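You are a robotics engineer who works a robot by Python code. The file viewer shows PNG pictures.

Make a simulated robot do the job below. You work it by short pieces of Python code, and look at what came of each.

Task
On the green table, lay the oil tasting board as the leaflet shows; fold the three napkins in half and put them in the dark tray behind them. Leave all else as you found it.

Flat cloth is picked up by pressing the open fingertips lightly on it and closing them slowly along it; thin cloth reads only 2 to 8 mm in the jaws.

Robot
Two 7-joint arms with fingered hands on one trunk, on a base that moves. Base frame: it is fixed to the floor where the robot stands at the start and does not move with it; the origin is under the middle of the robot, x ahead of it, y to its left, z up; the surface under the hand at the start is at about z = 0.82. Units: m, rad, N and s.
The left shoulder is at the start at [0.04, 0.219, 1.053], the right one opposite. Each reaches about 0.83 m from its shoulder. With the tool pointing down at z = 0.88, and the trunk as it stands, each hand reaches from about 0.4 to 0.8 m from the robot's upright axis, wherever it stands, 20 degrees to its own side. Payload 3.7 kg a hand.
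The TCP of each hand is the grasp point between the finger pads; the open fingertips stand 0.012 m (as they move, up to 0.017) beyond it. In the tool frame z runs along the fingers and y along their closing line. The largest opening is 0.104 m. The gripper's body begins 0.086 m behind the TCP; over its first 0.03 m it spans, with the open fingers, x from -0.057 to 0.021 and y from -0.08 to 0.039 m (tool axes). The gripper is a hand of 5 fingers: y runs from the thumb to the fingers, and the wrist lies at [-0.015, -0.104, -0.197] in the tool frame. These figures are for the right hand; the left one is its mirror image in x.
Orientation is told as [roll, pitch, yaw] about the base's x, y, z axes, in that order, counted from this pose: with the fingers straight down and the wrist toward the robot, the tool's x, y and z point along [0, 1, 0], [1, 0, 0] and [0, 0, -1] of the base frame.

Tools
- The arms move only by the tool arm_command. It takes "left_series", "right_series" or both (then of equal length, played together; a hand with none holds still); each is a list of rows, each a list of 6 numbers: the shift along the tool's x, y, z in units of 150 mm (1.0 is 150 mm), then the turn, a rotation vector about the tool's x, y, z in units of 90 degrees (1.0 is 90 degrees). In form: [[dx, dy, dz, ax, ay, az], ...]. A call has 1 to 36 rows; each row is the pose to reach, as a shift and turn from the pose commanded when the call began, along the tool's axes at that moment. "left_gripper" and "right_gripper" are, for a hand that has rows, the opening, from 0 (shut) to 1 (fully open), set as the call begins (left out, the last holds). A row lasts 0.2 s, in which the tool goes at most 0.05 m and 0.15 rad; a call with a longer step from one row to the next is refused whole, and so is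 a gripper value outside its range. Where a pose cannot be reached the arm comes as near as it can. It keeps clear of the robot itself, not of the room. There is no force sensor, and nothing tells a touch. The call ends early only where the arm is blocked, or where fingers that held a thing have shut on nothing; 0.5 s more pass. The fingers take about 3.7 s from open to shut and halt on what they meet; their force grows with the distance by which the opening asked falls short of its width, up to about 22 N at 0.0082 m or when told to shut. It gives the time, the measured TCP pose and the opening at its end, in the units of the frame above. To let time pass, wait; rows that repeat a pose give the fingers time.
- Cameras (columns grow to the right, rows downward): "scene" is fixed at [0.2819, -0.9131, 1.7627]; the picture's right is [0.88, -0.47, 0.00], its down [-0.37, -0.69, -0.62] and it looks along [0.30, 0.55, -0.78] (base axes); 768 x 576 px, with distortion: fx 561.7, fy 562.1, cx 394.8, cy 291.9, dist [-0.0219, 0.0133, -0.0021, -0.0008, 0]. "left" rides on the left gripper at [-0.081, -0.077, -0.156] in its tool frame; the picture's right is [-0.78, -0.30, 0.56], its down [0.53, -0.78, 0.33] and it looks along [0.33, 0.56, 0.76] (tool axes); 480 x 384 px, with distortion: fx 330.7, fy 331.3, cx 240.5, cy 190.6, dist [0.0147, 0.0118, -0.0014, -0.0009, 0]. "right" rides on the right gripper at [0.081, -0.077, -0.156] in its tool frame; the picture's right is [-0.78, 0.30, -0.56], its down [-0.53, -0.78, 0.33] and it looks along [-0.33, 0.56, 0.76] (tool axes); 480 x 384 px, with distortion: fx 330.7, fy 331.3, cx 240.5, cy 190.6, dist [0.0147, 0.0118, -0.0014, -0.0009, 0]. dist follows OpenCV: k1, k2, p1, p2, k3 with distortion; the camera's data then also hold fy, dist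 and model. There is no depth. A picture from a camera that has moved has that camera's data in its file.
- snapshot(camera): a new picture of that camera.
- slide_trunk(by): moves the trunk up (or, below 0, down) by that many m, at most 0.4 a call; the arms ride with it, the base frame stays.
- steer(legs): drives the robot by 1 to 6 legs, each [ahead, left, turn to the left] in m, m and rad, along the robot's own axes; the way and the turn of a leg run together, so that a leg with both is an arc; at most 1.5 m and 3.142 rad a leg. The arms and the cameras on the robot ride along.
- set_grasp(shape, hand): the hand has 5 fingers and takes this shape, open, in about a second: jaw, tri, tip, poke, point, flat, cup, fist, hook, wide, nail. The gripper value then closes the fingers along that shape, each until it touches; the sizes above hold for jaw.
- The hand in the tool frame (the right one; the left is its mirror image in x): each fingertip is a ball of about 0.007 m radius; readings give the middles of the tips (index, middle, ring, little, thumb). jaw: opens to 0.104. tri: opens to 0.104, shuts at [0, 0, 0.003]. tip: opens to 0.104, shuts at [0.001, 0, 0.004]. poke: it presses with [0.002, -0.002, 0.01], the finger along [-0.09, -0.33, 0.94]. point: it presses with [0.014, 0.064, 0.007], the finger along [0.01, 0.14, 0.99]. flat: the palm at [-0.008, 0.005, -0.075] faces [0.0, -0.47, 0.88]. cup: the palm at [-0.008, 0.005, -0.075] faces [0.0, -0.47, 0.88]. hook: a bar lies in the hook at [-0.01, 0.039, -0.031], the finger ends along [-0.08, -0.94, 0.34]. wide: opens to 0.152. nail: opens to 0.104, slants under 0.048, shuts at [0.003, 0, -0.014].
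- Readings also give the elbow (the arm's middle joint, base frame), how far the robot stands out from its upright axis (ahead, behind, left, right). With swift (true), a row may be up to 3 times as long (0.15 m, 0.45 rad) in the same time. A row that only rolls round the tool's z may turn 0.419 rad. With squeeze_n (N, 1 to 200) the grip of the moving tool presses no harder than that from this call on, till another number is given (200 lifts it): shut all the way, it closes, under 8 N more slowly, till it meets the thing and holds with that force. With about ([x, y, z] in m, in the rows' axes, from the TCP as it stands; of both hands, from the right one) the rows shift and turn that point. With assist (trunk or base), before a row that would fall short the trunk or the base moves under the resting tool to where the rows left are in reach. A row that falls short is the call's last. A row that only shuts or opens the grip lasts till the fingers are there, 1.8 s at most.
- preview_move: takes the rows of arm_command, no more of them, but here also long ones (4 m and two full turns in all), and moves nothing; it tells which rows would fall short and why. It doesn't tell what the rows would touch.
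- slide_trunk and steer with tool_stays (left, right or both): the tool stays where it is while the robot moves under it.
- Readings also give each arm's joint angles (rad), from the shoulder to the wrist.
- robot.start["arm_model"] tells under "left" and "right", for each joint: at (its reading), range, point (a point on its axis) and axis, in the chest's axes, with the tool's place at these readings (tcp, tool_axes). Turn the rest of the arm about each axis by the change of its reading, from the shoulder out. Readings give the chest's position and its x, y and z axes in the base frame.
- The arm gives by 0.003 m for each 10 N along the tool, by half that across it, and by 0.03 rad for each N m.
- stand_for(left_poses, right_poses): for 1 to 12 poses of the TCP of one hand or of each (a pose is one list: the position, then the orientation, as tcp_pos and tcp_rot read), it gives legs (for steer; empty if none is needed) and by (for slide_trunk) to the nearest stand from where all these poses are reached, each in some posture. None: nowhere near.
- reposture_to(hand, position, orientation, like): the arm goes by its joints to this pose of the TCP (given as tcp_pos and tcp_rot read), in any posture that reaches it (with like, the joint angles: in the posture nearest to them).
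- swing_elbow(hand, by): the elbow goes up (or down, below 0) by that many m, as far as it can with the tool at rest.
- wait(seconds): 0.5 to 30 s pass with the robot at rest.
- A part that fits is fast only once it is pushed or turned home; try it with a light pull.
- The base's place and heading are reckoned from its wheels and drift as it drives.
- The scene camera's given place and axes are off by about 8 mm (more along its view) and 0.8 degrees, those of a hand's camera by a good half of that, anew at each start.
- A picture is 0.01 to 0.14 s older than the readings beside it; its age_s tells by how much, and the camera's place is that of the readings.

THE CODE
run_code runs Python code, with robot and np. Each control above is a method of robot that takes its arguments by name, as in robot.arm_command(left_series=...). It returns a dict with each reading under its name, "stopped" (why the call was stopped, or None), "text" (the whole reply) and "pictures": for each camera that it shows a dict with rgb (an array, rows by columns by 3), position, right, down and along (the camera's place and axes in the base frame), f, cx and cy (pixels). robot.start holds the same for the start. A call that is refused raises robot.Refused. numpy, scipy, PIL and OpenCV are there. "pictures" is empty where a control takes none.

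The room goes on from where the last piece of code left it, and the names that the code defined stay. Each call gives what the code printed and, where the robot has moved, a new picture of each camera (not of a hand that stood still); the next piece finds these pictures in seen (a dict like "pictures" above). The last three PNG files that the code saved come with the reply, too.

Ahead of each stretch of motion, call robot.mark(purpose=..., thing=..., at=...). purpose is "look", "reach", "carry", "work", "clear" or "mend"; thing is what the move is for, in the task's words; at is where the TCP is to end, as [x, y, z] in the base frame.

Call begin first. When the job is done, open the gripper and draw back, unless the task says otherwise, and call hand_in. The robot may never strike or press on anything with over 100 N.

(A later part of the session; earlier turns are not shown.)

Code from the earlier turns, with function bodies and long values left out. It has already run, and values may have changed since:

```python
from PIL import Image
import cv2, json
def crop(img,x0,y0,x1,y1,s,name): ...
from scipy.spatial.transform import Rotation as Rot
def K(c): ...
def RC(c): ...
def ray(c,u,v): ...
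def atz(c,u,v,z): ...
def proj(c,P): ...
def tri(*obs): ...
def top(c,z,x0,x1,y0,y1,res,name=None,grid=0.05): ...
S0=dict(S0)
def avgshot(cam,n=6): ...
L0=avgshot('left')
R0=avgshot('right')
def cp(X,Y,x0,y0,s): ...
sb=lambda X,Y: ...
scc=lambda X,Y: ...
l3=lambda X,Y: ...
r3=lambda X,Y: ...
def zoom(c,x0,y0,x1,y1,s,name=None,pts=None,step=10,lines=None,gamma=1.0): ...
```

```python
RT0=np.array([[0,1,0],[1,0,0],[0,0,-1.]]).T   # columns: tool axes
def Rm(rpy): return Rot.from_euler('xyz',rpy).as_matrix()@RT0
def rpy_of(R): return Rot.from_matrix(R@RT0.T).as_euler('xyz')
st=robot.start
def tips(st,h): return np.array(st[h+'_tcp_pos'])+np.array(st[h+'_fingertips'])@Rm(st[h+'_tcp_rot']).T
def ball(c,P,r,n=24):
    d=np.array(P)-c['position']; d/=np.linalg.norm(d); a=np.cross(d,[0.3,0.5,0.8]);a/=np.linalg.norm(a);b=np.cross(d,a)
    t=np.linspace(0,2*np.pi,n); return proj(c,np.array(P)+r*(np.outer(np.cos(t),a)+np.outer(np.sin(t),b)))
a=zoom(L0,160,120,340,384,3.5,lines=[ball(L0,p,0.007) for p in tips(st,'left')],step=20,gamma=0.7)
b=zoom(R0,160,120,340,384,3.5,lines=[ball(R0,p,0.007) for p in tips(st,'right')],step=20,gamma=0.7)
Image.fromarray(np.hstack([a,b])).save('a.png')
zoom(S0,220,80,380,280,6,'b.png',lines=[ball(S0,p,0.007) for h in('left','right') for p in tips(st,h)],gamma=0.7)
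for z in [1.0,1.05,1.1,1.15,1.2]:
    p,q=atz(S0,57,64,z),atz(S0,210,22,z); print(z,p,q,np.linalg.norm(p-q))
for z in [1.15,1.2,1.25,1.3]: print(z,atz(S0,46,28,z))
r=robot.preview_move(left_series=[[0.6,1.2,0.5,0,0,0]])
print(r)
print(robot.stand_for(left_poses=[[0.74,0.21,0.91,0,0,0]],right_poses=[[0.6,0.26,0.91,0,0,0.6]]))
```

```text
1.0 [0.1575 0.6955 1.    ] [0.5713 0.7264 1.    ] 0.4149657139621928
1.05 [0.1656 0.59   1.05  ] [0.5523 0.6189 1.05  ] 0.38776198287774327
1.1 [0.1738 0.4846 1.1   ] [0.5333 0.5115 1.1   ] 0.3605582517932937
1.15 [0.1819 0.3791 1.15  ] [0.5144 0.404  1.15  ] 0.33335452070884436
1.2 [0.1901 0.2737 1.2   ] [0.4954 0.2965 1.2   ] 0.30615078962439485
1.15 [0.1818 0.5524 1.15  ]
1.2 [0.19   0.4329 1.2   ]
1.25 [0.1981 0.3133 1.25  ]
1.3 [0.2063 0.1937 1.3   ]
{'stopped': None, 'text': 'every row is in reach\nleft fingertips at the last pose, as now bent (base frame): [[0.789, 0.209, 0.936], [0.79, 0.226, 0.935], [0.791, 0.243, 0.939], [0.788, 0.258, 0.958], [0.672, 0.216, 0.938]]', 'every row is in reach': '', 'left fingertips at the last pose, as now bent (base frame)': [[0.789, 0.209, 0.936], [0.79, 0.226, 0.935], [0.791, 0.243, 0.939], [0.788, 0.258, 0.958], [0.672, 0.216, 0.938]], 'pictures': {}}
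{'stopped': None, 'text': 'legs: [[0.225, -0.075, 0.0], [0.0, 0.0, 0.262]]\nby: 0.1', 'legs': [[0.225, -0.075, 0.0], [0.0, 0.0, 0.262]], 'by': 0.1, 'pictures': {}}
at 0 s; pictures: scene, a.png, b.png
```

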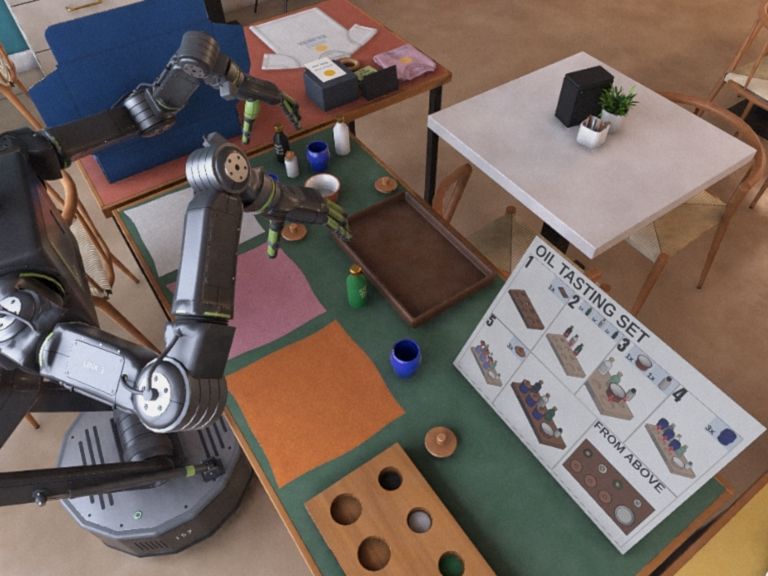

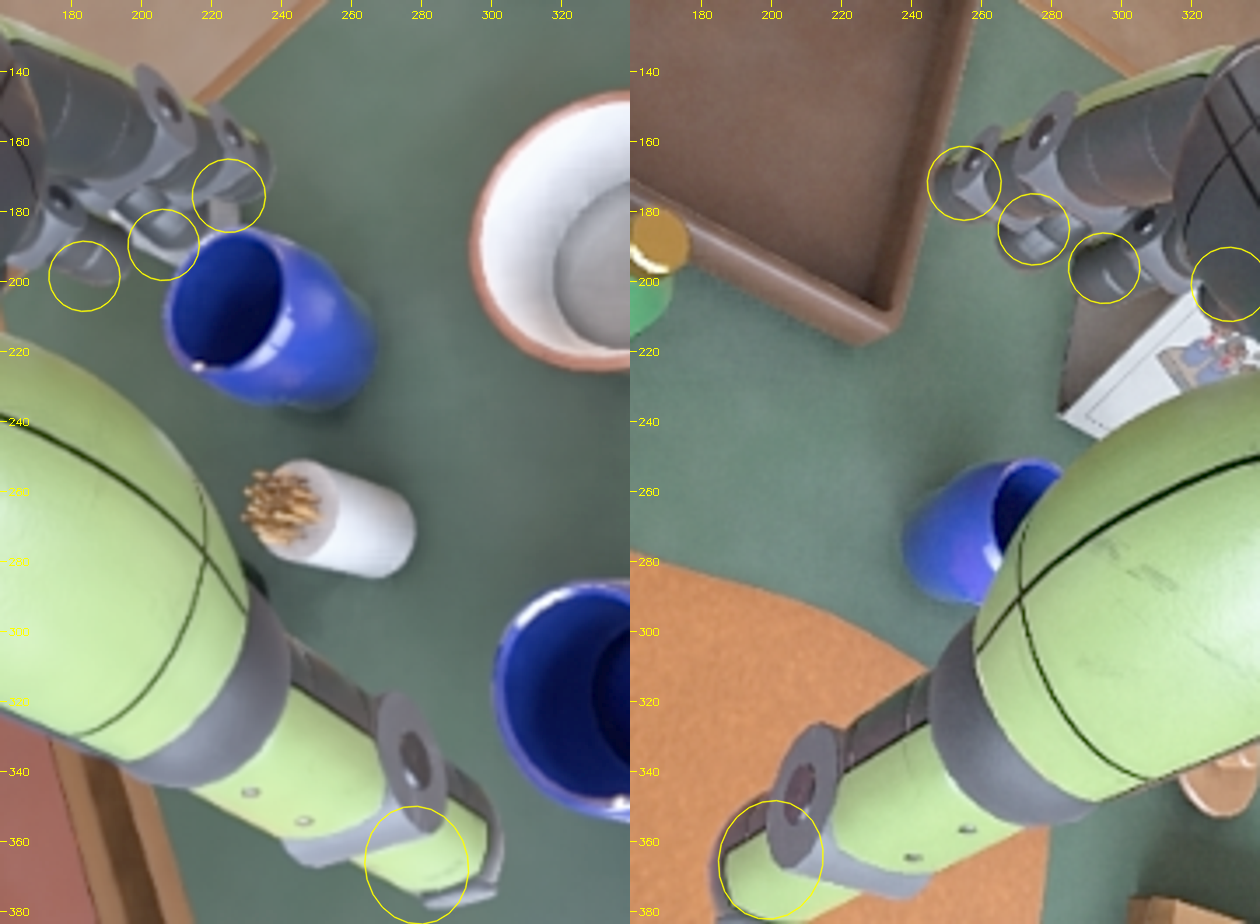

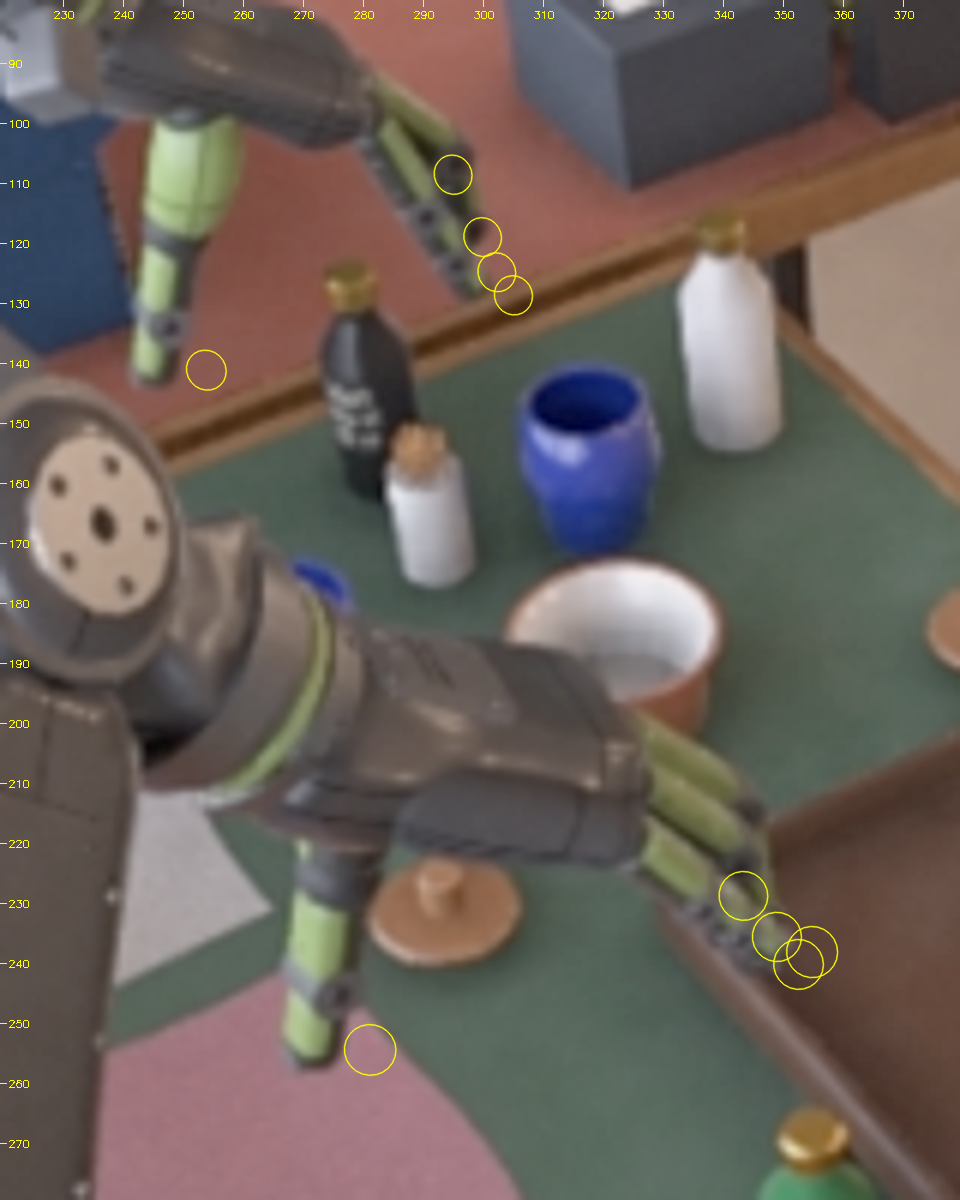

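```python
def patches(items,name,half=14,s=9,cols=5,gamma=0.75):
    tiles=[]
    for lab,c,u,v in items:
        img=c['rgb']; pad=cv2.copyMakeBorder(img,60,60,60,60,cv2.BORDER_CONSTANT)
        n=(2*half+1)*s
        M=np.array([[1/s,0,u+60-(n-1)/2/s],[0,1/s,v+60-(n-1)/2/s]])
        t=cv2.warpAffine(pad,M,(n,n),flags=cv2.INTER_CUBIC|cv2.WARP_INVERSE_MAP)
        t=(255*(t/255.)**gamma).astype(np.uint8); m=n//2
        for d in range(-half,half+1):
            if d%5==0 and d: cv2.circle(t,(m+d*s,m),1,(255,255,0),-1);cv2.circle(t,(m,m+d*s),1,(255,255,0),-1)
        cv2.drawMarker(t,(m,m),(255,0,0),cv2.MARKER_CROSS,9,1)
        cv2.putText(t,'%s %.1f,%.1f'%(lab,u,v),(2,12),0,0.42,(255,255,0),1)
        tiles.append(cv2.copyMakeBorder(t,1,1,1,1,cv2.BORDER_CONSTANT))
    while len(tiles)%cols: tiles.append(np.zeros_like(tiles[0]))
    Image.fromarray(np.vstack([np.hstack(tiles[i:i+cols]) for i in range(0,len(tiles),cols)])).save(name)
items=[('pinkFR',)+sb(426,884),('pinkFR',)+r3(306,778),('orFL',)+sb(464,918),('orFL',)+r3(385,796),
('gcap',)+sb(542,716),('gcap',)+r3(504,564),('lfBL',)+scc(887,222),('lfBL',)+r3(848,716),
('lfTL',S0)+cp(338,54,440,220,3.5),('lfTL',)+r3(1304,268),('board',)+scc(692,498),('board',)+r3(910,1130),
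('wtN',S0,590,254),('wtN',)+r3(803,130),('wtL',)+sb(834,102),('wtL',)+l3(477,328),
('lid1',)+sb(663,358),('lid1',)+l3(924,236),('red',S0,451,72),('red',)+l3(327,241),
('trFL',)+sb(740,406),('trFL',)+l3(1040,100),('trFR',)+sb(1095,735),('trFR',)+r3(780,328)]
patches(items,'a.png',cols=6,s=8)
items=[('Ltd',L0,277,337),('Ls1',L0,231,346),('Ls2',L0,246.3,354),('Lp',L0,205.5,150.5),('Ld',L0,226,159),('Lx',L0,218,279),
('Rtd',R0,208,346.5),('Rs1',R0,256,356.3),('Rs2',R0,240.5,364.5),('Rp',R0,277,157),('Rd',R0,258,166),('Rx',R0,271,291),
('SLtd',S0,248,134),('SLtip',S0,244.5,140),('SLp',S0,290.5,115),('SLi',S0,297,126),('SRtd',S0,275.5,245.5),('SRtip',S0,271,254)]
patches(items,'b.png',cols=6,s=8)
```

```text
at 0 s; pictures: a.png, b.png
```

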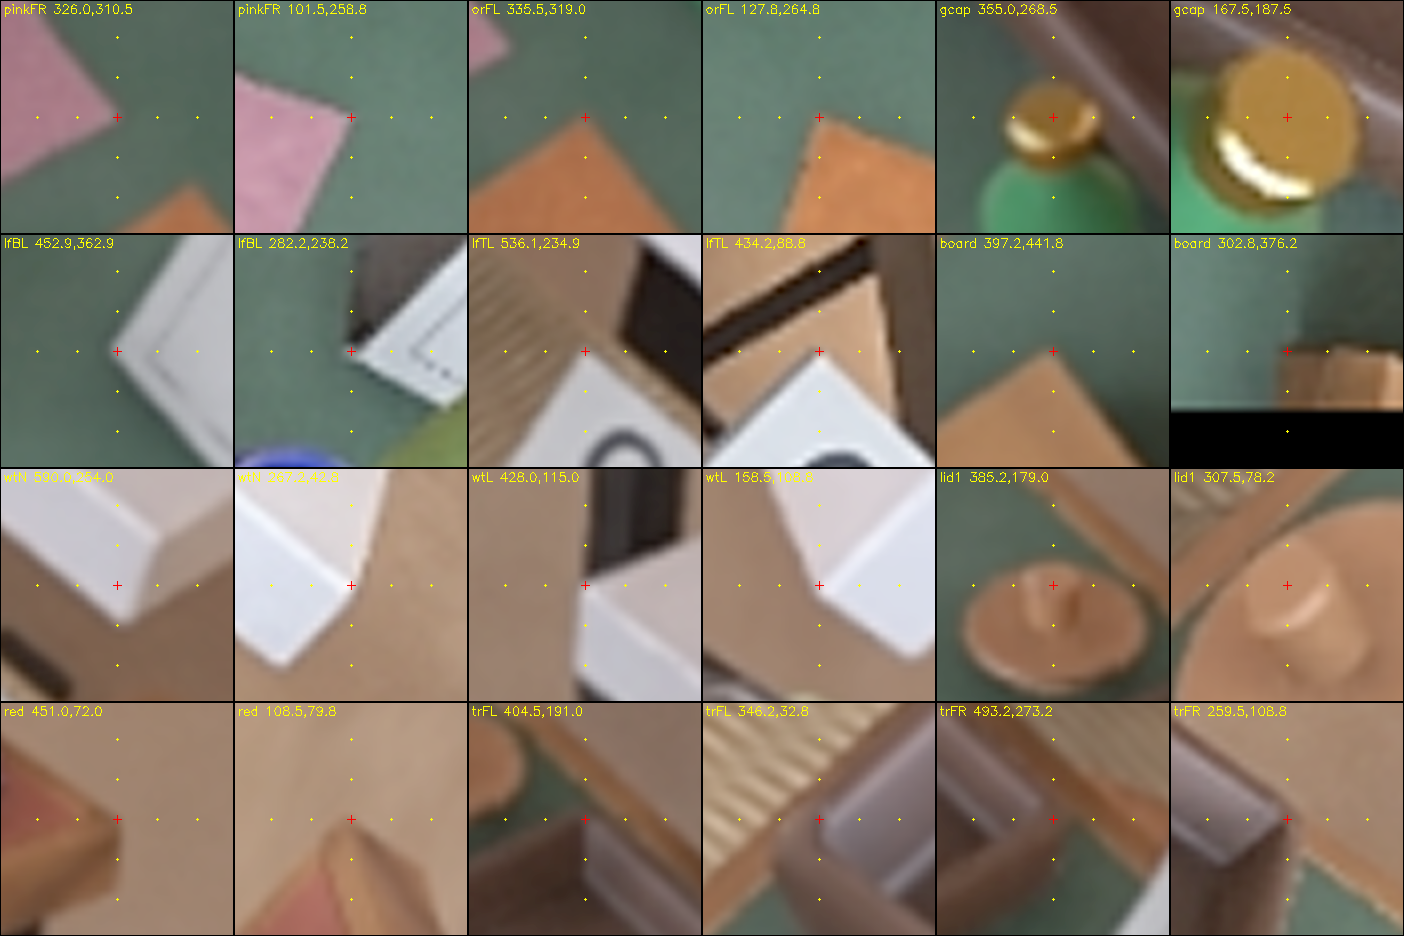

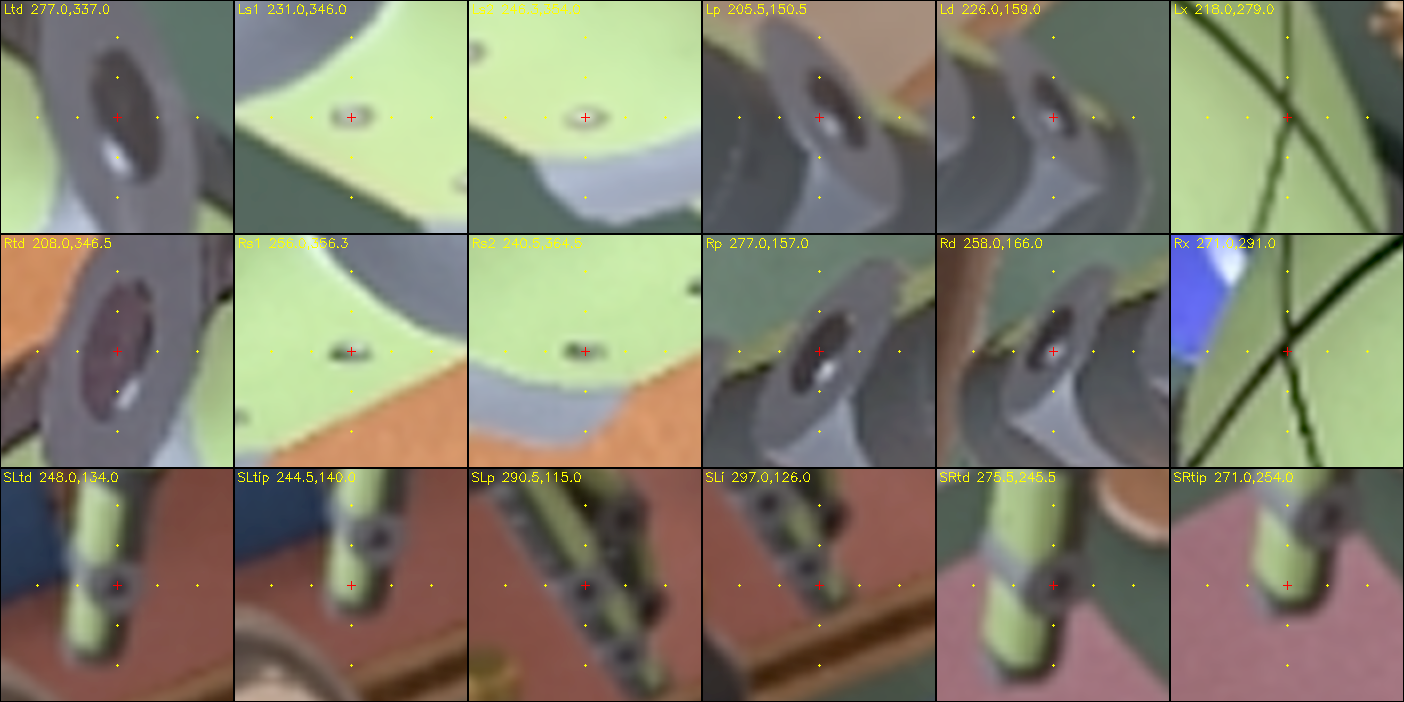

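```python
from scipy.optimize import least_squares
SH={}   # name -> dict(cam, pic, tcp, R, stand)
OB=[]   # (shot, landmark, u, v, sigma)
HOB=[]  # hand landmarks: (shot, hand, poseshot, name, u,v,sigma)
HPRI={} # hand landmark priors in right tool frame
PLANE={} # landmark -> (plane name, offset)
def addshot(name,cam,pic,st,stand):
    d=dict(cam=cam,pic=pic,stand=stand)
    if cam!='scene':
        d['tcp']=np.array(st[cam+'_tcp_pos']);d['R']=Rm(st[cam+'_tcp_rot']);d['base']=np.array(st['robot x, y, heading'])
    SH[name]=d
addshot('S','scene',S0,st,0);addshot('L0','left',L0,st,0);addshot('R0','right',R0,st,0)
def ob(l,*a,s=0.6):
    for i in range(0,len(a),3): OB.append((a[i],l,a[i+1],a[i+2],s))
ob('pinkFR','S',326.2,310.5,'R0',101.7,258.8); ob('orFL','S',335.3,318.6,'R0',127.6,264.6)
ob('gcap','S',355.0,268.3,'R0',167.8,187.3); ob('lfBL','S',452.2,362.9,'R0',282.3,238.6)
ob('lfTL','S',536.0,234.6,'R0',434.2,88.8); ob('boardFL','S',397.0,441.6,'R0',314.5,376.5,s=2)
ob('wtN','S',594.8,248.0,'R0',267.3,43.3,s=0.8); ob('wtNb','S',591,259,'R0',258.7,53,s=0.8)
ob('wtL','S',427.7,114.6,'L0',158.5,109,s=0.8); ob('wtLb','S',426.7,125.3,'L0',170,118,s=1)
ob('lid1','S',384.9,177.2,'L0',307.8,78.3,s=0.8); ob('red','S',451,71.7,'L0',108.2,79.8,s=1)
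ob('trFL','S',404.7,190.7,'L0',346.0,33.0,s=1.2); ob('trFR','S',491.5,271.5,'R0',258.5,108.6,s=1.2)
ob('cupA','S',317.0,146.3,'L0',223.8,205.0,s=1); ob('bowl','S',321.7,185.3,'L0',335.5,185.3,s=1)
for l in('pinkFR','orFL'): PLANE[l]=('table',0.001)
for n,l,r_ in [('td',(278.1,337),(207.9,346.6)),('s1',(231.1,345.9),(255.9,356.3)),('s2',(246.4,354),(240.5,364.5)),('p',(207.3,149.3),(277.2,157)),('d',(226.2,158),(257.6,164.8)),('x',(218.4,278.3),(270.8,290.6))]:
    HOB.append(('L0','L0',n,*l,0.7));HOB.append(('R0','R0',n,*r_,0.7))
HOB+=[('S','L0','td',247.9,134.1,0.6),('S','L0','p',290.6,115.3,0.7),('S','L0','d',295.5,123.7,0.7)]
HPRI={'td':([0.009,-0.058,-0.015],0.01),'s1':([0.008,-0.065,-0.03],0.01),'s2':([0.008,-0.065,-0.025],0.01),'p':([0.015,0.05,-0.025],0.01),'d':([0.013,0.055,-0.008],0.01),'x':([0.014,-0.04,-0.06],0.015),
 'ti':([0.006,0.0585,0.003],0.0005),'tm':([-0.011,0.059,0.004],0.0005),'tr':([-0.028,0.06,0],0.0005),'tt':([0,-0.0595,0.002],0.0005)}
HOB+=[('R0','R0','ti',255,173,2),('R0','R0','tm',275,186,2),('R0','R0','tr',294,196,2),('R0','R0','tt',197,366,3),
      ('L0','L0','ti',227.5,167,2.5),('L0','L0','tr',187,191,2.5),('L0','L0','tt',287,359,3),
      ('S','L0','tt',245.2,140,1),('S','L0','ti',297,126,1),('S','R0','tt',271.8,253.7,1)]
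CAL=dict(scene=np.zeros(6),left=np.zeros(6),right=np.zeros(6),arm={},stand={0:np.zeros(3)},lm={},hl={},pl={'table':0.82})
rv=lambda v:Rot.from_rotvec(v).as_matrix()
def standT(b,base):
    Rz=rv([0,0,b[2]]); c=np.array([base[0],base[1],0.]); return Rz,c+np.array([b[0],b[1],0])-Rz@c
def toolpose(sh,cal,name=None):
    e=cal['arm'].get(name,np.zeros(6)); Rz,t=standT(cal['stand'].get(sh['stand'],np.zeros(3)),sh['base'])
    return Rz@(sh['tcp']+e[:3])+t, Rz@rv(e[3:])@sh['R']
def camof(sh,cal=None,name=None):
    cal=cal or CAL
    if isinstance(sh,str): name=sh; sh=SH[sh]
    c=dict(sh['pic']); M=RC(c); m=cal[sh['cam']]
    if sh['cam']=='scene':
        pos=c['position']+M.T@m[:3]; M=rv(m[3:])@M
    else:
        pos=c['position']+M.T@m[:3]; M=rv(m[3:])@M
        p,R=toolpose(sh,cal,name); D=R@sh['R'].T
        pos=p+D@(pos-sh['tcp']); M=M@D.T
    c['position']=pos;c['right'],c['down'],c['along']=M
    return c
STPRI={}
def solve(verbose=True):
    global CAL
    hs=[n for n in SH if SH[n]['cam']!='scene' and (any(o[0]==n for o in OB) or any(o[1]==n for o in HOB))]
    sts=sorted({SH[n]['stand'] for n in hs}-{0}); lms=sorted({o[1] for o in OB}); hls=sorted({o[2] for o in HOB}); pls=sorted({PLANE[l][0] for l in lms if l in PLANE})
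    for l in lms:
        if l not in CAL['lm']:
            oo=[(camof(o[0]),o[2],o[3]) for o in OB if o[1]==l]
            CAL['lm'][l]=tri(*oo)[0] if len(oo)>1 else atz(*oo[0],0.83)
    keys=[(k,None,6) for k in('scene','left','right')]+[('arm',n,6) for n in hs]+[('stand',s,3) for s in sts]+[('lm',l,3) for l in lms]+[('hl',l,3) for l in hls]+[('pl',l,1) for l in pls]
    def get(k,n,m):
        if n is None: return CAL[k]
        return np.atleast_1d(CAL[k].get(n,HPRI[n][0] if k=='hl' else (0.83 if k=='pl' else np.zeros(m))))
    x0=np.concatenate([get(*k) for k in keys])
    def un(x):
        cal={k:(dict(v) if isinstance(v,dict) else v) for k,v in CAL.items()};i=0
        for k,n,m in keys:
            if n is None: cal[k]=x[i:i+m]
            else: cal[k][n]=x[i:i+m] if m>1 else x[i]
            i+=m
        return cal
    byshot={}
    for o in OB: byshot.setdefault(o[0],[]).append(o)
    def res(x,rep=False):
        cal=un(x); cams={n:camof(n,cal) for n in hs+['S']}; r=[]
        for n,os_ in byshot.items():
            e=proj(cams[n],[cal['lm'][o[1]] for o in os_])-np.array([o[2:4] for o in os_]); r.append((e/np.array([[o[4]] for o in os_])).ravel())
            if rep:
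                for o,ee in zip(os_,e):
                    if np.linalg.norm(ee)>2*o[4]: print('  res',o[:2],ee)
        for s_,ps,n,u,v,sg in HOB:
            p,R=toolpose(SH[ps],cal,ps); q=np.array(cal['hl'][n])*([-1,1,1] if SH[ps]['cam']=='left' else 1)
            e=proj(cams[s_],p+R@q)[0]-[u,v]; r.append(e/sg)
            if rep and np.linalg.norm(e)>2*sg: print('  hres',s_,ps,n,e)
        r.append(cal['scene']/np.array([.005,.005,.008,.009,.009,.009]))
        for h in('left','right'): r.append(cal[h]/np.array([.003,.003,.004,.005,.005,.005]))
        for n in hs: r.append(cal['arm'][n]/np.array([.002,.002,.002,.004,.004,.004]))
        for s_ in sts: r.append(cal['stand'][s_]/np.array([.02,.02,.02]))
        for l in hls: r.append((cal['hl'][l]-HPRI[l][0])/HPRI[l][1])
        for l in lms:
            if l in PLANE: r.append([(cal['lm'][l][2]-cal['pl'][PLANE[l][0]]-PLANE[l][1])/0.0007])
        if 'table' in pls: r.append([(cal['pl']['table']-0.82)/0.006])
        return np.concatenate(r)
    s=least_squares(res,x0,x_scale=0.01,loss='soft_l1',f_scale=2,max_nfev=25); CAL=un(s.x)
    if verbose:
        res(s.x,True); print('cost',round(s.cost,1),'n',len(s.fun))
        for k in('scene','left','right','pl','stand'): print(k,CAL[k])
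solve()
print(CAL['arm']);print(CAL['hl'])
for l,p in CAL['lm'].items(): print(l,p)
```

```text
cost 11.5 n 177
scene [ 0.0028  0.0034  0.0064  0.0001 -0.0091 -0.0094]
left [-0.0032  0.0044  0.0006  0.0019 -0.0017 -0.0001]
right [-0.001  -0.0012 -0.0004  0.0001 -0.0046  0.0038]
pl {'table': np.float64(0.8186864676913741)}
stand {0: array([0., 0., 0.])}
{'L0': array([ 0.0009,  0.0001,  0.0003, -0.0004, -0.0005,  0.0006]), 'R0': array([-0.0013,  0.0002,  0.0005, -0.0025,  0.0006,  0.002 ])}
{'d': array([ 0.0129,  0.054 , -0.01  ]), 'p': array([ 0.015 ,  0.0453, -0.0345]), 's1': array([-0.001 , -0.0528, -0.0388]), 's2': array([ 0.001 , -0.0568, -0.0328]), 'td': array([ 0.0082, -0.0531, -0.0155]), 'ti': array([0.006 , 0.0585, 0.003 ]), 'tm': array([-0.011 ,  0.0591,  0.0039]), 'tr': array([-0.0279,  0.06  ,  0.    ]), 'tt': array([ 0.0001, -0.0596,  0.0021]), 'x': array([ 0.0201, -0.0383, -0.0671])}
boardFL [ 0.4821 -0.5677  0.8446]
bowl [0.6366 0.0825 0.8582]
cupA [0.6808 0.2007 0.8795]
gcap [ 0.5686 -0.2434  0.9225]
lfBL [ 0.659  -0.4704  0.8221]
lfTL [ 0.8089 -0.4544  1.085 ]
lid1 [0.7895 0.045  0.8488]
orFL [ 0.507  -0.2642  0.8198]
pinkFR [ 0.4995 -0.235   0.8196]
red [1.2263 0.4199 0.8164]
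trFL [ 0.8091 -0.0206  0.8491]
trFR [ 0.8436 -0.3326  0.847 ]
wtL [1.1013 0.3473 0.7483]
wtLb [1.1011 0.3494 0.709 ]
wtN [ 1.1761 -0.3266  0.7434]
wtNb [ 1.1769 -0.3278  0.7047]
at 0 s; pictures: none, as the robot has not moved
```

```python
def circ(c,P,r,n=40,R=None):
    t=np.linspace(0,2*np.pi,n); q=np.stack([r*np.cos(t),r*np.sin(t),0*t],1)
    if R is not None: q=q@R.T
    return proj(c,np.array(P)+q)
def hull(c,P,prof,R=None):
    R_=np.eye(3) if R is None else R
    pts=np.vstack([circ(c,np.array(P)+R_@[0,0,h],r,R=R) for h,r in prof]).astype(np.float32)
    h=cv2.convexHull(pts)[:,0]; return np.vstack([h,h[:1]])
def outline(c,P,prof,R=None,rings=(-1,)):
    R_=np.eye(3) if R is None else R
    return [hull(c,P,prof,R)]+[circ(c,np.array(P)+R_@[0,0,prof[i][0]],prof[i][1],R=R) for i in rings]
def tile(ims,name,cols=4):
    H=max(i.shape[0] for i in ims);W=max(i.shape[1] for i in ims)
    ims=[cv2.copyMakeBorder(i,0,H-i.shape[0]+2,0,W-i.shape[1]+2,cv2.BORDER_CONSTANT) for i in ims]
    while len(ims)%cols: ims.append(np.zeros_like(ims[0]))
    Image.fromarray(np.vstack([np.hstack(ims[i:i+cols]) for i in range(0,len(ims),cols)])).save(name)
def view(c,P,lines,half=0.07,px=350,gamma=0.75,step=10):
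    uv=proj(c,P)[0]; h=half*c['f']/((np.array(P)-c['position'])@c['along'])
    return zoom(c,uv[0]-h,uv[1]-h,uv[0]+h,uv[1]+h,px/(2*h),lines=lines,gamma=gamma,step=step)
ZT=0.819
Sc,Lc,Rc=camof('S'),camof('L0'),camof('R0')
PROF={'bottle':[(0,0.015),(0.003,0.0175),(0.07,0.0175),(0.088,0.009),(0.104,0.009)],
 'cup':[(0,0.018),(0.02,0.025),(0.04,0.028),(0.061,0.0225)],
 'bowl':[(0,0.031),(0.039,0.0375)],'holder':[(0,0.014),(0.05,0.014)],'lid':[(0,0.026),(0.006,0.028),(0.03,0.007)]}
OBJ={'green':('bottle',CAL['lm']['gcap'][:2]),'black':('bottle',atz(Sc,277.8,125.8,0.923)[:2]),'white':('bottle',atz(Sc,339.3,116.8,0.923)[:2]),
 'cupA':('cup',CAL['lm']['cupA'][:2]),'cupB':('cup',atz(Lc,329,319,0.88)[:2]),'cupC':('cup',atz(Sc,405.7,349.5,0.88)[:2]),
 'bowl':('bowl',CAL['lm']['bowl'][:2]),'holder':('holder',atz(Lc,245.5,266,0.869)[:2]),
 'lid1':('lid',CAL['lm']['lid1'][:2]),'lid2':('lid',atz(Sc,292.5,224.5,0.849)[:2]),'lid3':('lid',atz(Sc,441,437.5,0.849)[:2])}
def showobj(lst,name,cols=4,px=350):
    ims=[]
    for n,c in lst:
        k,p=OBJ[n];P=[p[0],p[1],ZT]; ims.append(view(c,np.array(P)+[0,0,PROF[k][-1][0]/2],outline(c,P,PROF[k]),half=0.06,px=px))
    tile(ims,name,cols)
for n,(k,p) in OBJ.items(): print(n,p)
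showobj([('green',Sc),('green',Rc),('black',Sc),('white',Sc),('cupA',Sc),('cupA',Lc),('cupB',Lc),('cupC',Sc),('bowl',Sc),('bowl',Lc),('holder',Sc),('holder',Lc)],'a.png')
showobj([('lid1',Sc),('lid1',Lc),('lid2',Sc),('lid3',Sc)],'b.png')
top(Sc,0.845,0.25,0.55,-0.85,-0.5,0.0003,'c.png',0.05)
```

```text
green [ 0.5686 -0.2434]
black [0.6091 0.267 ]
white [0.759  0.2275]
cupA [0.6808 0.2007]
cupB [0.522  0.1415]
cupC [ 0.5762 -0.432 ]
bowl [0.6366 0.0825]
holder [0.6062 0.2056]
lid1 [0.7895 0.045 ]
lid2 [0.5275 0.0027]
lid3 [ 0.551  -0.5995]
at 0 s; pictures: a.png, b.png, c.png
```

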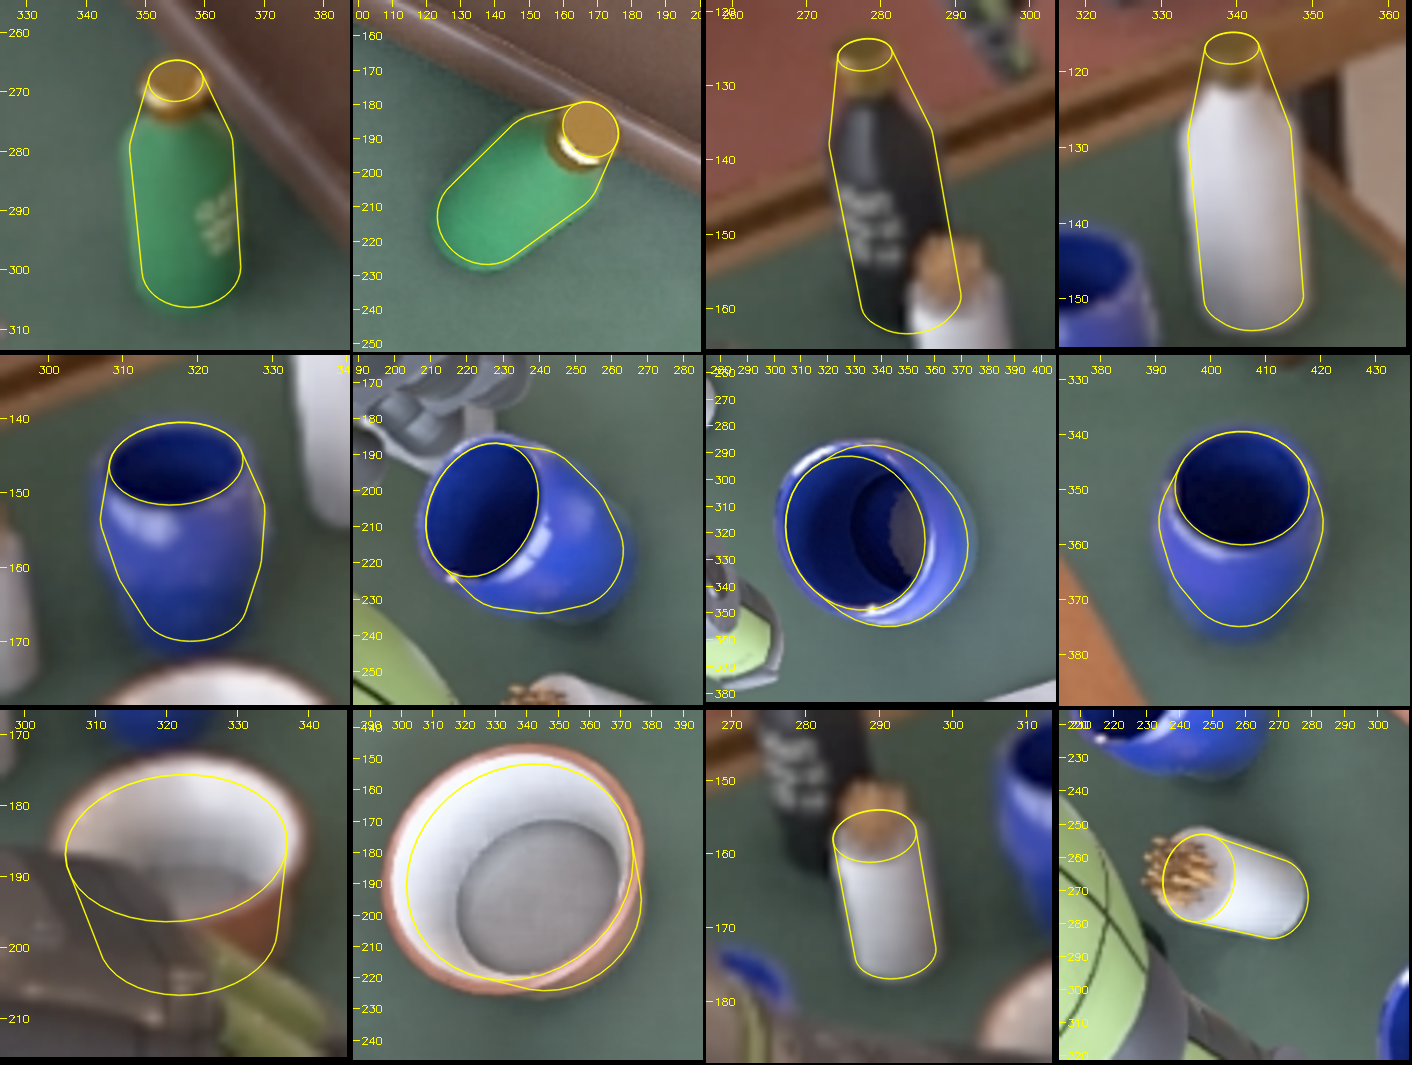

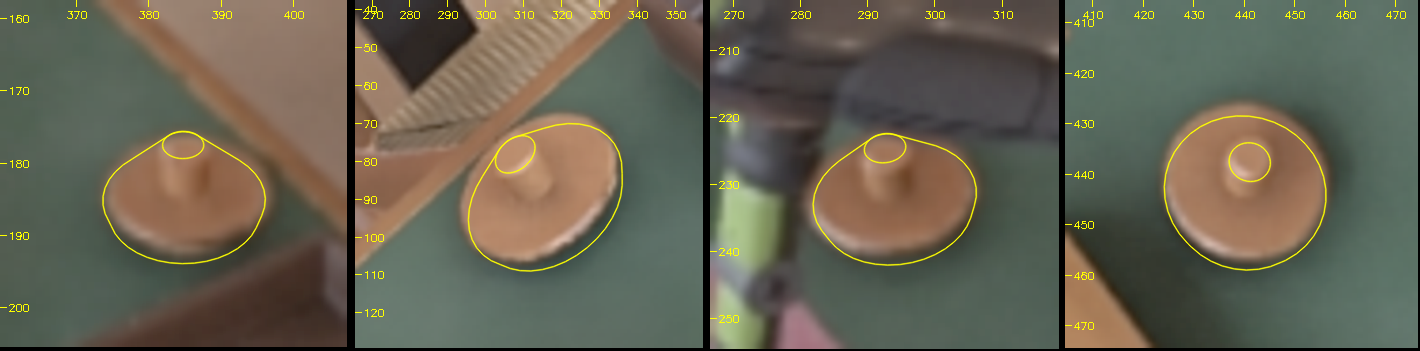

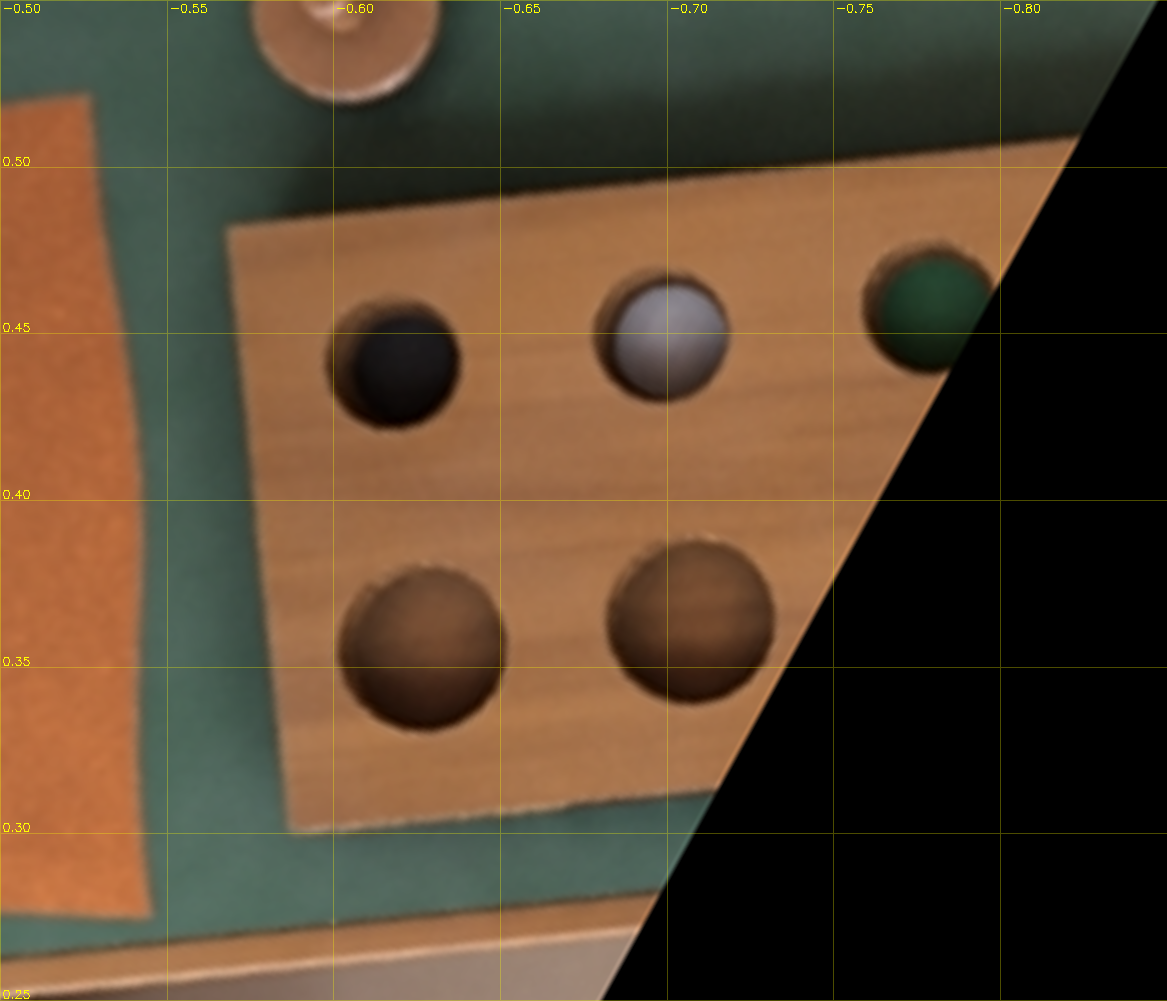

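```python
robot.mark(purpose='reach',thing='white and green oil bottles',at=[0.759,0.2275,0.88])
r=robot.set_grasp(shape='tri',hand='left')
r=robot.set_grasp(shape='tri',hand='right')
print(r['text']); st=r
```

```text
time_s: 1.8
left_tcp_pos: [0.5524, 0.1253, 1.0143]
left_tcp_rot: [0.001, 0.007, -0.006]
left_gripper_width: 0.1022
left_shape: tri
left_fingertips: [[-0.0084, 0.0582, 0.003], [0.0095, 0.0589, 0.0038], [0.0249, -0.0068, -0.0555], [0.0368, -0.0079, -0.0614], [0.0005, -0.06, 0.0019]]
left_joint angles: [1.398, 0.394, -0.757, 1.646, 0.81, -1.934, 0.784]
left_elbow: [0.3357, 0.3292, 1.0171]
right_tcp_pos: [0.4738, -0.2693, 1.0732]
right_tcp_rot: [0.003, 0.005, -0.003]
right_gripper_width: 0.1022
right_shape: tri
right_fingertips: [[0.009, 0.0585, 0.0035], [-0.0089, 0.0595, 0.0035], [-0.024, -0.0077, -0.0512], [-0.0362, -0.0091, -0.056], [-0.0002, -0.0596, 0.0017]]
right_joint angles: [1.854, 1.005, -1.173, 1.85, -1.73, 1.709, -2.342]
right_elbow: [0.2159, -0.477, 1.113]
trunk travel left (down, up): [-0.291, 0.181]
robot x, y, heading: [-0.0013, -0.0001, -0.002]
stands out: [0.63, 0.4, 0.4, 0.55]
chest position: [0.002, -0.0009, 1.053]
chest axes: [[1.0, 0.0, -0.0019], [0.0, 1.0, 0.0009], [0.0019, -0.0009, 1.0]]
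at 2 s; pictures: scene
```

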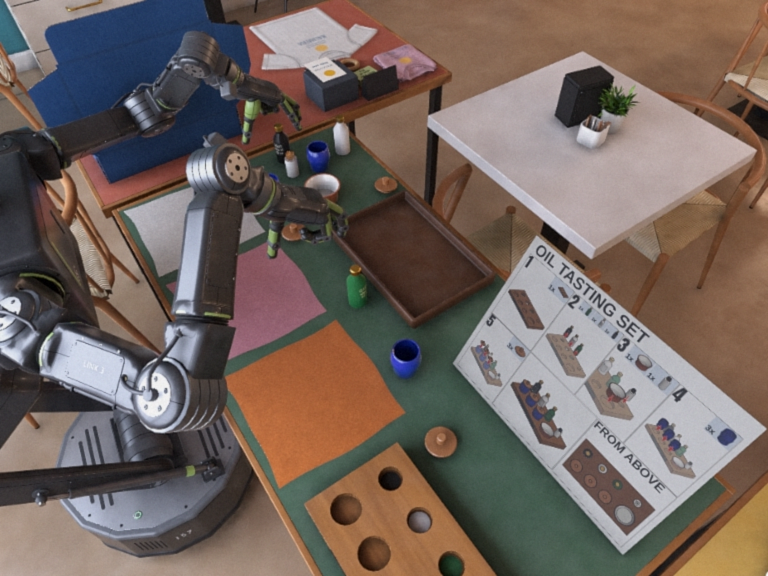

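```python
AM=robot.start['arm_model']
AMX={h:dict(at=np.array(m['at']),lo=np.array(m['range'])[:,0],hi=np.array(m['range'])[:,1],pt=np.array(m['point']),ax=np.array(m['axis'])/np.linalg.norm(m['axis'],axis=1)[:,None],tcp=np.array(m['tcp']),R=np.array(m['tool_axes']).T) for h,m in AM.items()}
def rod(a,t):
    Kx=np.array([[0,-a[2],a[1]],[a[2],0,-a[0]],[-a[1],a[0],0]]); return np.eye(3)+np.sin(t)*Kx+(1-np.cos(t))*Kx@Kx
def fk(h,q):
    m=AMX[h];R=np.eye(3);t=np.zeros(3);pts=[];axs=[]
    for i in range(7):
        pts.append(R@m['pt'][i]+t);axs.append(R@m['ax'][i])
        Ri=rod(m['ax'][i],q[i]-m['at'][i]); t=R@(m['pt'][i]-Ri@m['pt'][i])+t; R=R@Ri
    return R@m['tcp']+t,R@m['R'],np.array(pts),np.array(axs)
def ik(h,p,R,q0,it=60,mg=0.03):
    m=AMX[h];q=np.array(q0,float)
    for k in range(it):
        pp,RR,pts,axs=fk(h,q); e=np.r_[p-pp,0.3*Rot.from_matrix(R@RR.T).as_rotvec()]
        if np.linalg.norm(e)<2e-4: break
        J=np.vstack([np.cross(axs,pp-pts).T,0.3*axs.T]); w=np.ones(7)
        for _ in range(3):
            Jw=J*w; dq=w*(Jw.T@np.linalg.solve(Jw@Jw.T+2e-4*np.eye(6),e))
            bad=((q+dq>m['hi']-mg)&(dq>0))|((q+dq<m['lo']+mg)&(dq<0))
            if not bad.any(): break
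            w[bad]=0
        s=np.abs(dq).max(); 
        if s>0.3: dq*=0.3/s
        q=np.clip(q+dq,m['lo']+mg,m['hi']-mg)
    return q,np.linalg.norm(e),pts
def tochest(p,R,base,zc):
    Rz=rv([0,0,base[2]]); return Rz.T@(np.array(p)-[base[0],base[1],0])-[0.003,-0.001,zc],Rz.T@R
def reach(h,p,yaw,base,zc,q0=None,pitch=0):
    pc,Rc_=tochest(p,Rm([0,pitch,yaw]),base,zc)
    q,e,pts=ik(h,pc,Rc_,AMX[h]['at'] if q0 is None else q0)
    el=rv([0,0,base[2]])@pts[3]+[base[0],base[1],zc]
    return q,e,el
for h in('left','right'):
    p,R,pts,axs=fk(h,st[h+'_joint angles']); print(p+st['chest position'],st[h+'_tcp_pos'])
HOLE={'black':(0.4408,-0.618),'white':(0.4487,-0.6985),'green':(0.4572,-0.7788),'c1':(0.3555,-0.627),'c2':(0.3637,-0.7072),'c3':(0.372,-0.7873),'bowl':(0.39,-0.885),'holder':(0.475,-0.875)}
def table(base,zc,h,items):
    sh=np.array(base[:2])+(rv([0,0,base[2]])@[0.04,0.219 if h=='left' else -0.219,0])[:2]; print('base',base,'zc',zc,'shoulder',sh)
    for n,p,z in items:
        d=np.array(p)-sh; yaw=np.arctan2(d[1],d[0]); q,e,el=reach(h,[p[0],p[1],z],yaw,base,zc)
        print('%8s d=%.3f yaw=%4.0f err=%.4f'%(n,np.linalg.norm(d),np.degrees(yaw),e),q.round(2),el.round(2))
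picks=[(n,p,0.875 if k in('bottle','cup') else 0.845) for n,(k,p) in OBJ.items()]
places=[('@'+n,p,0.88) for n,p in HOLE.items()]
table((0.03,-0.40,-0.7),1.053,'left',picks+places)
table((0.03,-0.40,-0.7),1.053,'right',places)
table((0.0,0,0),1.053,'left',picks[:3])
for x in [0.74,0.759,0.77,0.78]:
    p=np.array([x,0.2275,0.882]);R=Rm(st['left_tcp_rot']); d=R.T@(p-st['left_tcp_pos'])/0.15
    print(x,robot.preview_move(left_series=[list(d)+[0,0,0]])['text'])
```

```text
[0.5505 0.1257 1.0169] [0.5524, 0.1253, 1.0143]
[ 0.4716 -0.2682  1.0764] [0.4738, -0.2693, 1.0732]
base (0.03, -0.4, -0.7) zc 1.053 shoulder [ 0.2017 -0.2583]
   green d=0.367 yaw=   2 err=0.1464 [ 2.09  1.58 -1.91  1.65  1.34 -1.48  0.77] [ 0.42 -0.02  1.06]
   black d=0.665 yaw=  52 err=0.0000 [-0.39  1.13  1.75  0.95  0.2  -1.44  0.08] [0.35 0.   0.95]
   white d=0.739 yaw=  41 err=0.0199 [ 1.26  1.46 -0.08  0.13  0.38 -0.98  0.01] [ 0.44 -0.04  1.06]
    cupA d=0.663 yaw=  44 err=0.0001 [ 1.01  1.98 -1.41  0.96  1.61 -0.84  0.59] [0.32 0.03 1.11]
    cupB d=0.512 yaw=  51 err=0.5491 [ 1.02  0.99 -0.99  1.65  0.47 -1.93  1.71] [ 0.49 -0.17  0.96]
    cupC d=0.413 yaw= -25 err=0.0000 [ 0.83  1.24 -0.65  2.22  0.94 -1.56  1.04] [ 0.46 -0.09  0.99]
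    bowl d=0.552 yaw=  38 err=0.0000 [ 1.39  2.17 -1.56  1.63  1.12 -1.02  1.01] [0.25 0.06 1.08]
  holder d=0.615 yaw=  49 err=0.0823 [ 0.02  1.55  2.13  0.07 -0.53 -1.12 -0.07] [ 0.4  -0.01  1.06]
    lid1 d=0.661 yaw=  27 err=0.0001 [ 0.97  1.69 -1.15  0.98  1.36 -0.91  0.62] [ 0.4  -0.01  1.07]
    lid2 d=0.417 yaw=  39 err=0.0000 [ 2.1   2.49 -1.69  2.2   0.79 -1.62  0.93] [0.18 0.04 0.93]
    lid3 d=0.488 yaw= -44 err=0.0001 [ 0.93  0.68 -0.76  1.92  0.72 -1.6   0.75] [ 0.49 -0.25  0.91]
  @black d=0.432 yaw= -56 err=0.0000 [ 0.99  0.55 -0.8   2.14  0.78 -1.78  0.81] [ 0.48 -0.29  0.91]
  @white d=0.505 yaw= -61 err=0.0000 [ 1.09  0.37 -0.88  1.85  0.74 -1.66  0.69] [ 0.48 -0.35  0.93]
  @green d=0.580 yaw= -64 err=0.0000 [ 1.19  0.19 -0.94  1.49  0.73 -1.52  0.57] [ 0.46 -0.41  0.95]
     @c1 d=0.400 yaw= -67 err=0.0000 [ 1.01  0.43 -0.89  2.27  0.8  -1.83  0.86] [ 0.47 -0.33  0.91]
     @c2 d=0.477 yaw= -70 err=0.0000 [ 1.09  0.27 -0.95  1.96  0.75 -1.71  0.74] [ 0.46 -0.38  0.92]
     @c3 d=0.556 yaw= -72 err=0.0001 [ 1.17  0.1  -0.99  1.61  0.73 -1.57  0.61] [ 0.44 -0.44  0.94]
   @bowl d=0.654 yaw= -73 err=0.0001 [ 1.32 -0.14 -1.01  1.04  0.76 -1.33  0.41] [ 0.39 -0.5   0.99]
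 @holder d=0.675 yaw= -66 err=0.0000 [ 1.36 -0.09 -0.96  0.87  0.76 -1.27  0.34] [ 0.41 -0.49  1.  ]
base (0.03, -0.4, -0.7) zc 1.053 shoulder [-0.0805 -0.5933]
  @black d=0.522 yaw=  -3 err=0.0002 [ 1.54  0.22 -1.47  1.77 -2.09  1.27 -2.19] [ 0.13 -0.83  1.05]
  @white d=0.540 yaw= -11 err=0.0001 [ 1.53  0.33 -1.45  1.69 -2.09  1.27 -2.24] [ 0.1  -0.85  1.04]
  @green d=0.569 yaw= -19 err=0.0000 [ 1.52  0.39 -1.43  1.55 -2.08  1.24 -2.31] [ 0.08 -0.86  1.04]
     @c1 d=0.437 yaw=  -4 err=0.0000 [ 1.54  0.41 -1.46  2.12 -2.12  1.37 -2.03] [ 0.08 -0.87  1.05]
     @c2 d=0.459 yaw= -14 err=0.0000 [ 1.52  0.55 -1.44  2.04 -2.12  1.36 -2.07] [ 0.04 -0.89  1.04]
     @c3 d=0.492 yaw= -23 err=0.0000 [ 1.51  0.63 -1.41  1.9  -2.12  1.33 -2.14] [ 0.01 -0.89  1.04]
   @bowl d=0.554 yaw= -32 err=0.0000 [ 1.5   0.65 -1.4   1.62 -2.1   1.26 -2.28] [ 0.01 -0.9   1.04]
 @holder d=0.623 yaw= -27 err=0.0001 [ 1.52  0.39 -1.4   1.25 -2.05  1.18 -2.46] [ 0.08 -0.86  1.04]
base (0.0, 0, 0) zc 1.053 shoulder [0.04  0.219]
   green d=0.702 yaw= -41 err=0.0132 [ 1.6  -0.33 -1.57  0.75  1.34 -0.96  0.44] [0.33 0.1  1.06]
   black d=0.571 yaw=   5 err=0.0001 [ 1.08  0.67 -0.73  1.54  0.74 -1.52  0.59] [0.27 0.41 0.95]
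   white d=0.719 yaw=   1 err=0.0024 [ 1.55  0.08 -0.78  0.13  0.77 -1.    0.03] [0.36 0.23 1.06]
0.74 every row is in reach
left fingertips at the last pose, as now bent (base frame): [[0.797, 0.221, 0.88], [0.798, 0.238, 0.879], [0.732, 0.254, 0.938], [0.731, 0.266, 0.945], [0.679, 0.229, 0.882]]
0.759 left hand would fall short: row 1 (row 1: the arm is stretched; short by 0.005 m and 0.0 rad; no clear posture reaches the last pose from here; it does with the base 0.1 m ahead and 0.0 to the left; it does with the tool turned by [0.0, -0.262, 0.0] rad about the base axes; with assist the robot looks for a place from which the rows are in reach)
left fingertips at the last pose, as now bent (base frame): [[0.816, 0.221, 0.88], [0.817, 0.238, 0.879], [0.751, 0.254, 0.938], [0.75, 0.266, 0.945], [0.698, 0.229, 0.882]]
0.77 left hand would fall short: row 1 (row 1: the arm is stretched; short by 0.019 m and 0.0 rad; no clear posture reaches the last pose from here; it does with the base 0.1 m ahead and 0.0 to the left; it does with the tool turned by [0.367, -0.367, 0.0] rad about the base axes; with assist the robot looks for a place from which the rows are in reach)
left fingertips at the last pose, as now bent (base frame): [[0.827, 0.221, 0.88], [0.828, 0.238, 0.879], [0.762, 0.254, 0.938], [0.761, 0.266, 0.945], [0.709, 0.229, 0.882]]
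0.78 left hand would fall short: row 1 (row 1: the arm is stretched; short by 0.031 m and 0.0 rad; no clear posture reaches the last pose from here; it does with the base 0.1 m ahead and 0.0 to the left; it does with the tool turned by [0.0, -0.524, 0.0] rad about the base axes; with assist the robot looks for a place from which the rows are in reach)
left fingertips at the last pose, as now bent (base frame): [[0.837, 0.221, 0.88], [0.838, 0.238, 0.879], [0.772, 0.254, 0.938], [0.771, 0.266, 0.945], [0.719, 0.229, 0.882]]
at 2 s; pictures: scene
```

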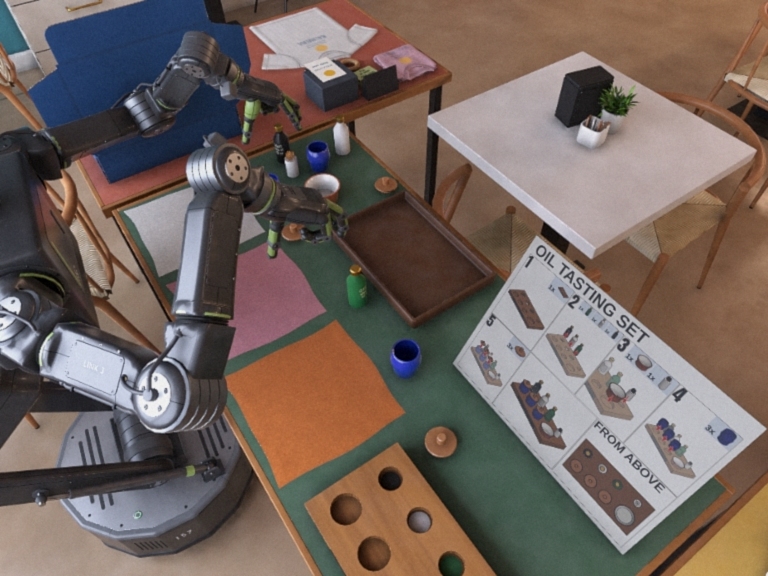

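```python
r=robot.slide_trunk(by=0.12,tool_stays='both'); st=r
print(r['text'])
S1=avgshot('scene',4)
a=zoom(S0,0,40,170,480,3.2,step=20,gamma=0.55);b=zoom(S1,0,40,170,480,3.2,step=20,gamma=0.55)
Image.fromarray(np.hstack([a,b])).save('a.png')
for uv in [(111,211),(313,575)]: print(atz(Sc,*uv,0.819))
```

```text
time_s: 4.0
left_tcp_pos: [0.5517, 0.1254, 1.0138]
left_tcp_rot: [0.0, 0.007, -0.004]
left_gripper_width: 0.1022
left_shape: tri
left_fingertips: [[-0.0084, 0.0582, 0.003], [0.0095, 0.0589, 0.0038], [0.0249, -0.0068, -0.0555], [0.0368, -0.0079, -0.0614], [0.0005, -0.06, 0.0019]]
left_joint angles: [1.133, 0.478, -0.834, 1.782, 0.688, -1.749, 0.848]
left_elbow: [0.3071, 0.352, 1.0631]
right_tcp_pos: [0.4732, -0.269, 1.073]
right_tcp_rot: [0.002, 0.005, -0.007]
right_gripper_width: 0.1022
right_shape: tri
right_fingertips: [[0.009, 0.0585, 0.0035], [-0.0089, 0.0595, 0.0035], [-0.0245, -0.0071, -0.0561], [-0.0373, -0.0082, -0.061], [-0.0005, -0.0596, 0.0016]]
right_joint angles: [1.618, 1.141, -1.276, 2.066, -1.904, 1.468, -2.229]
right_elbow: [0.189, -0.5, 1.1861]
trunk travel left (down, up): [-0.411, 0.061]
robot x, y, heading: [-0.0013, -0.0001, -0.002]
stands out: [0.63, 0.34, 0.43, 0.57]
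chest position: [0.0027, -0.0011, 1.1728]
chest axes: [[1.0, 0.0, -0.0023], [0.0, 1.0, 0.0009], [0.0023, -0.0009, 1.0]]
[0.1693 0.2881 0.819 ]
[ 0.2704 -0.6847  0.819 ]
at 4 s; pictures: scene, a.png
```

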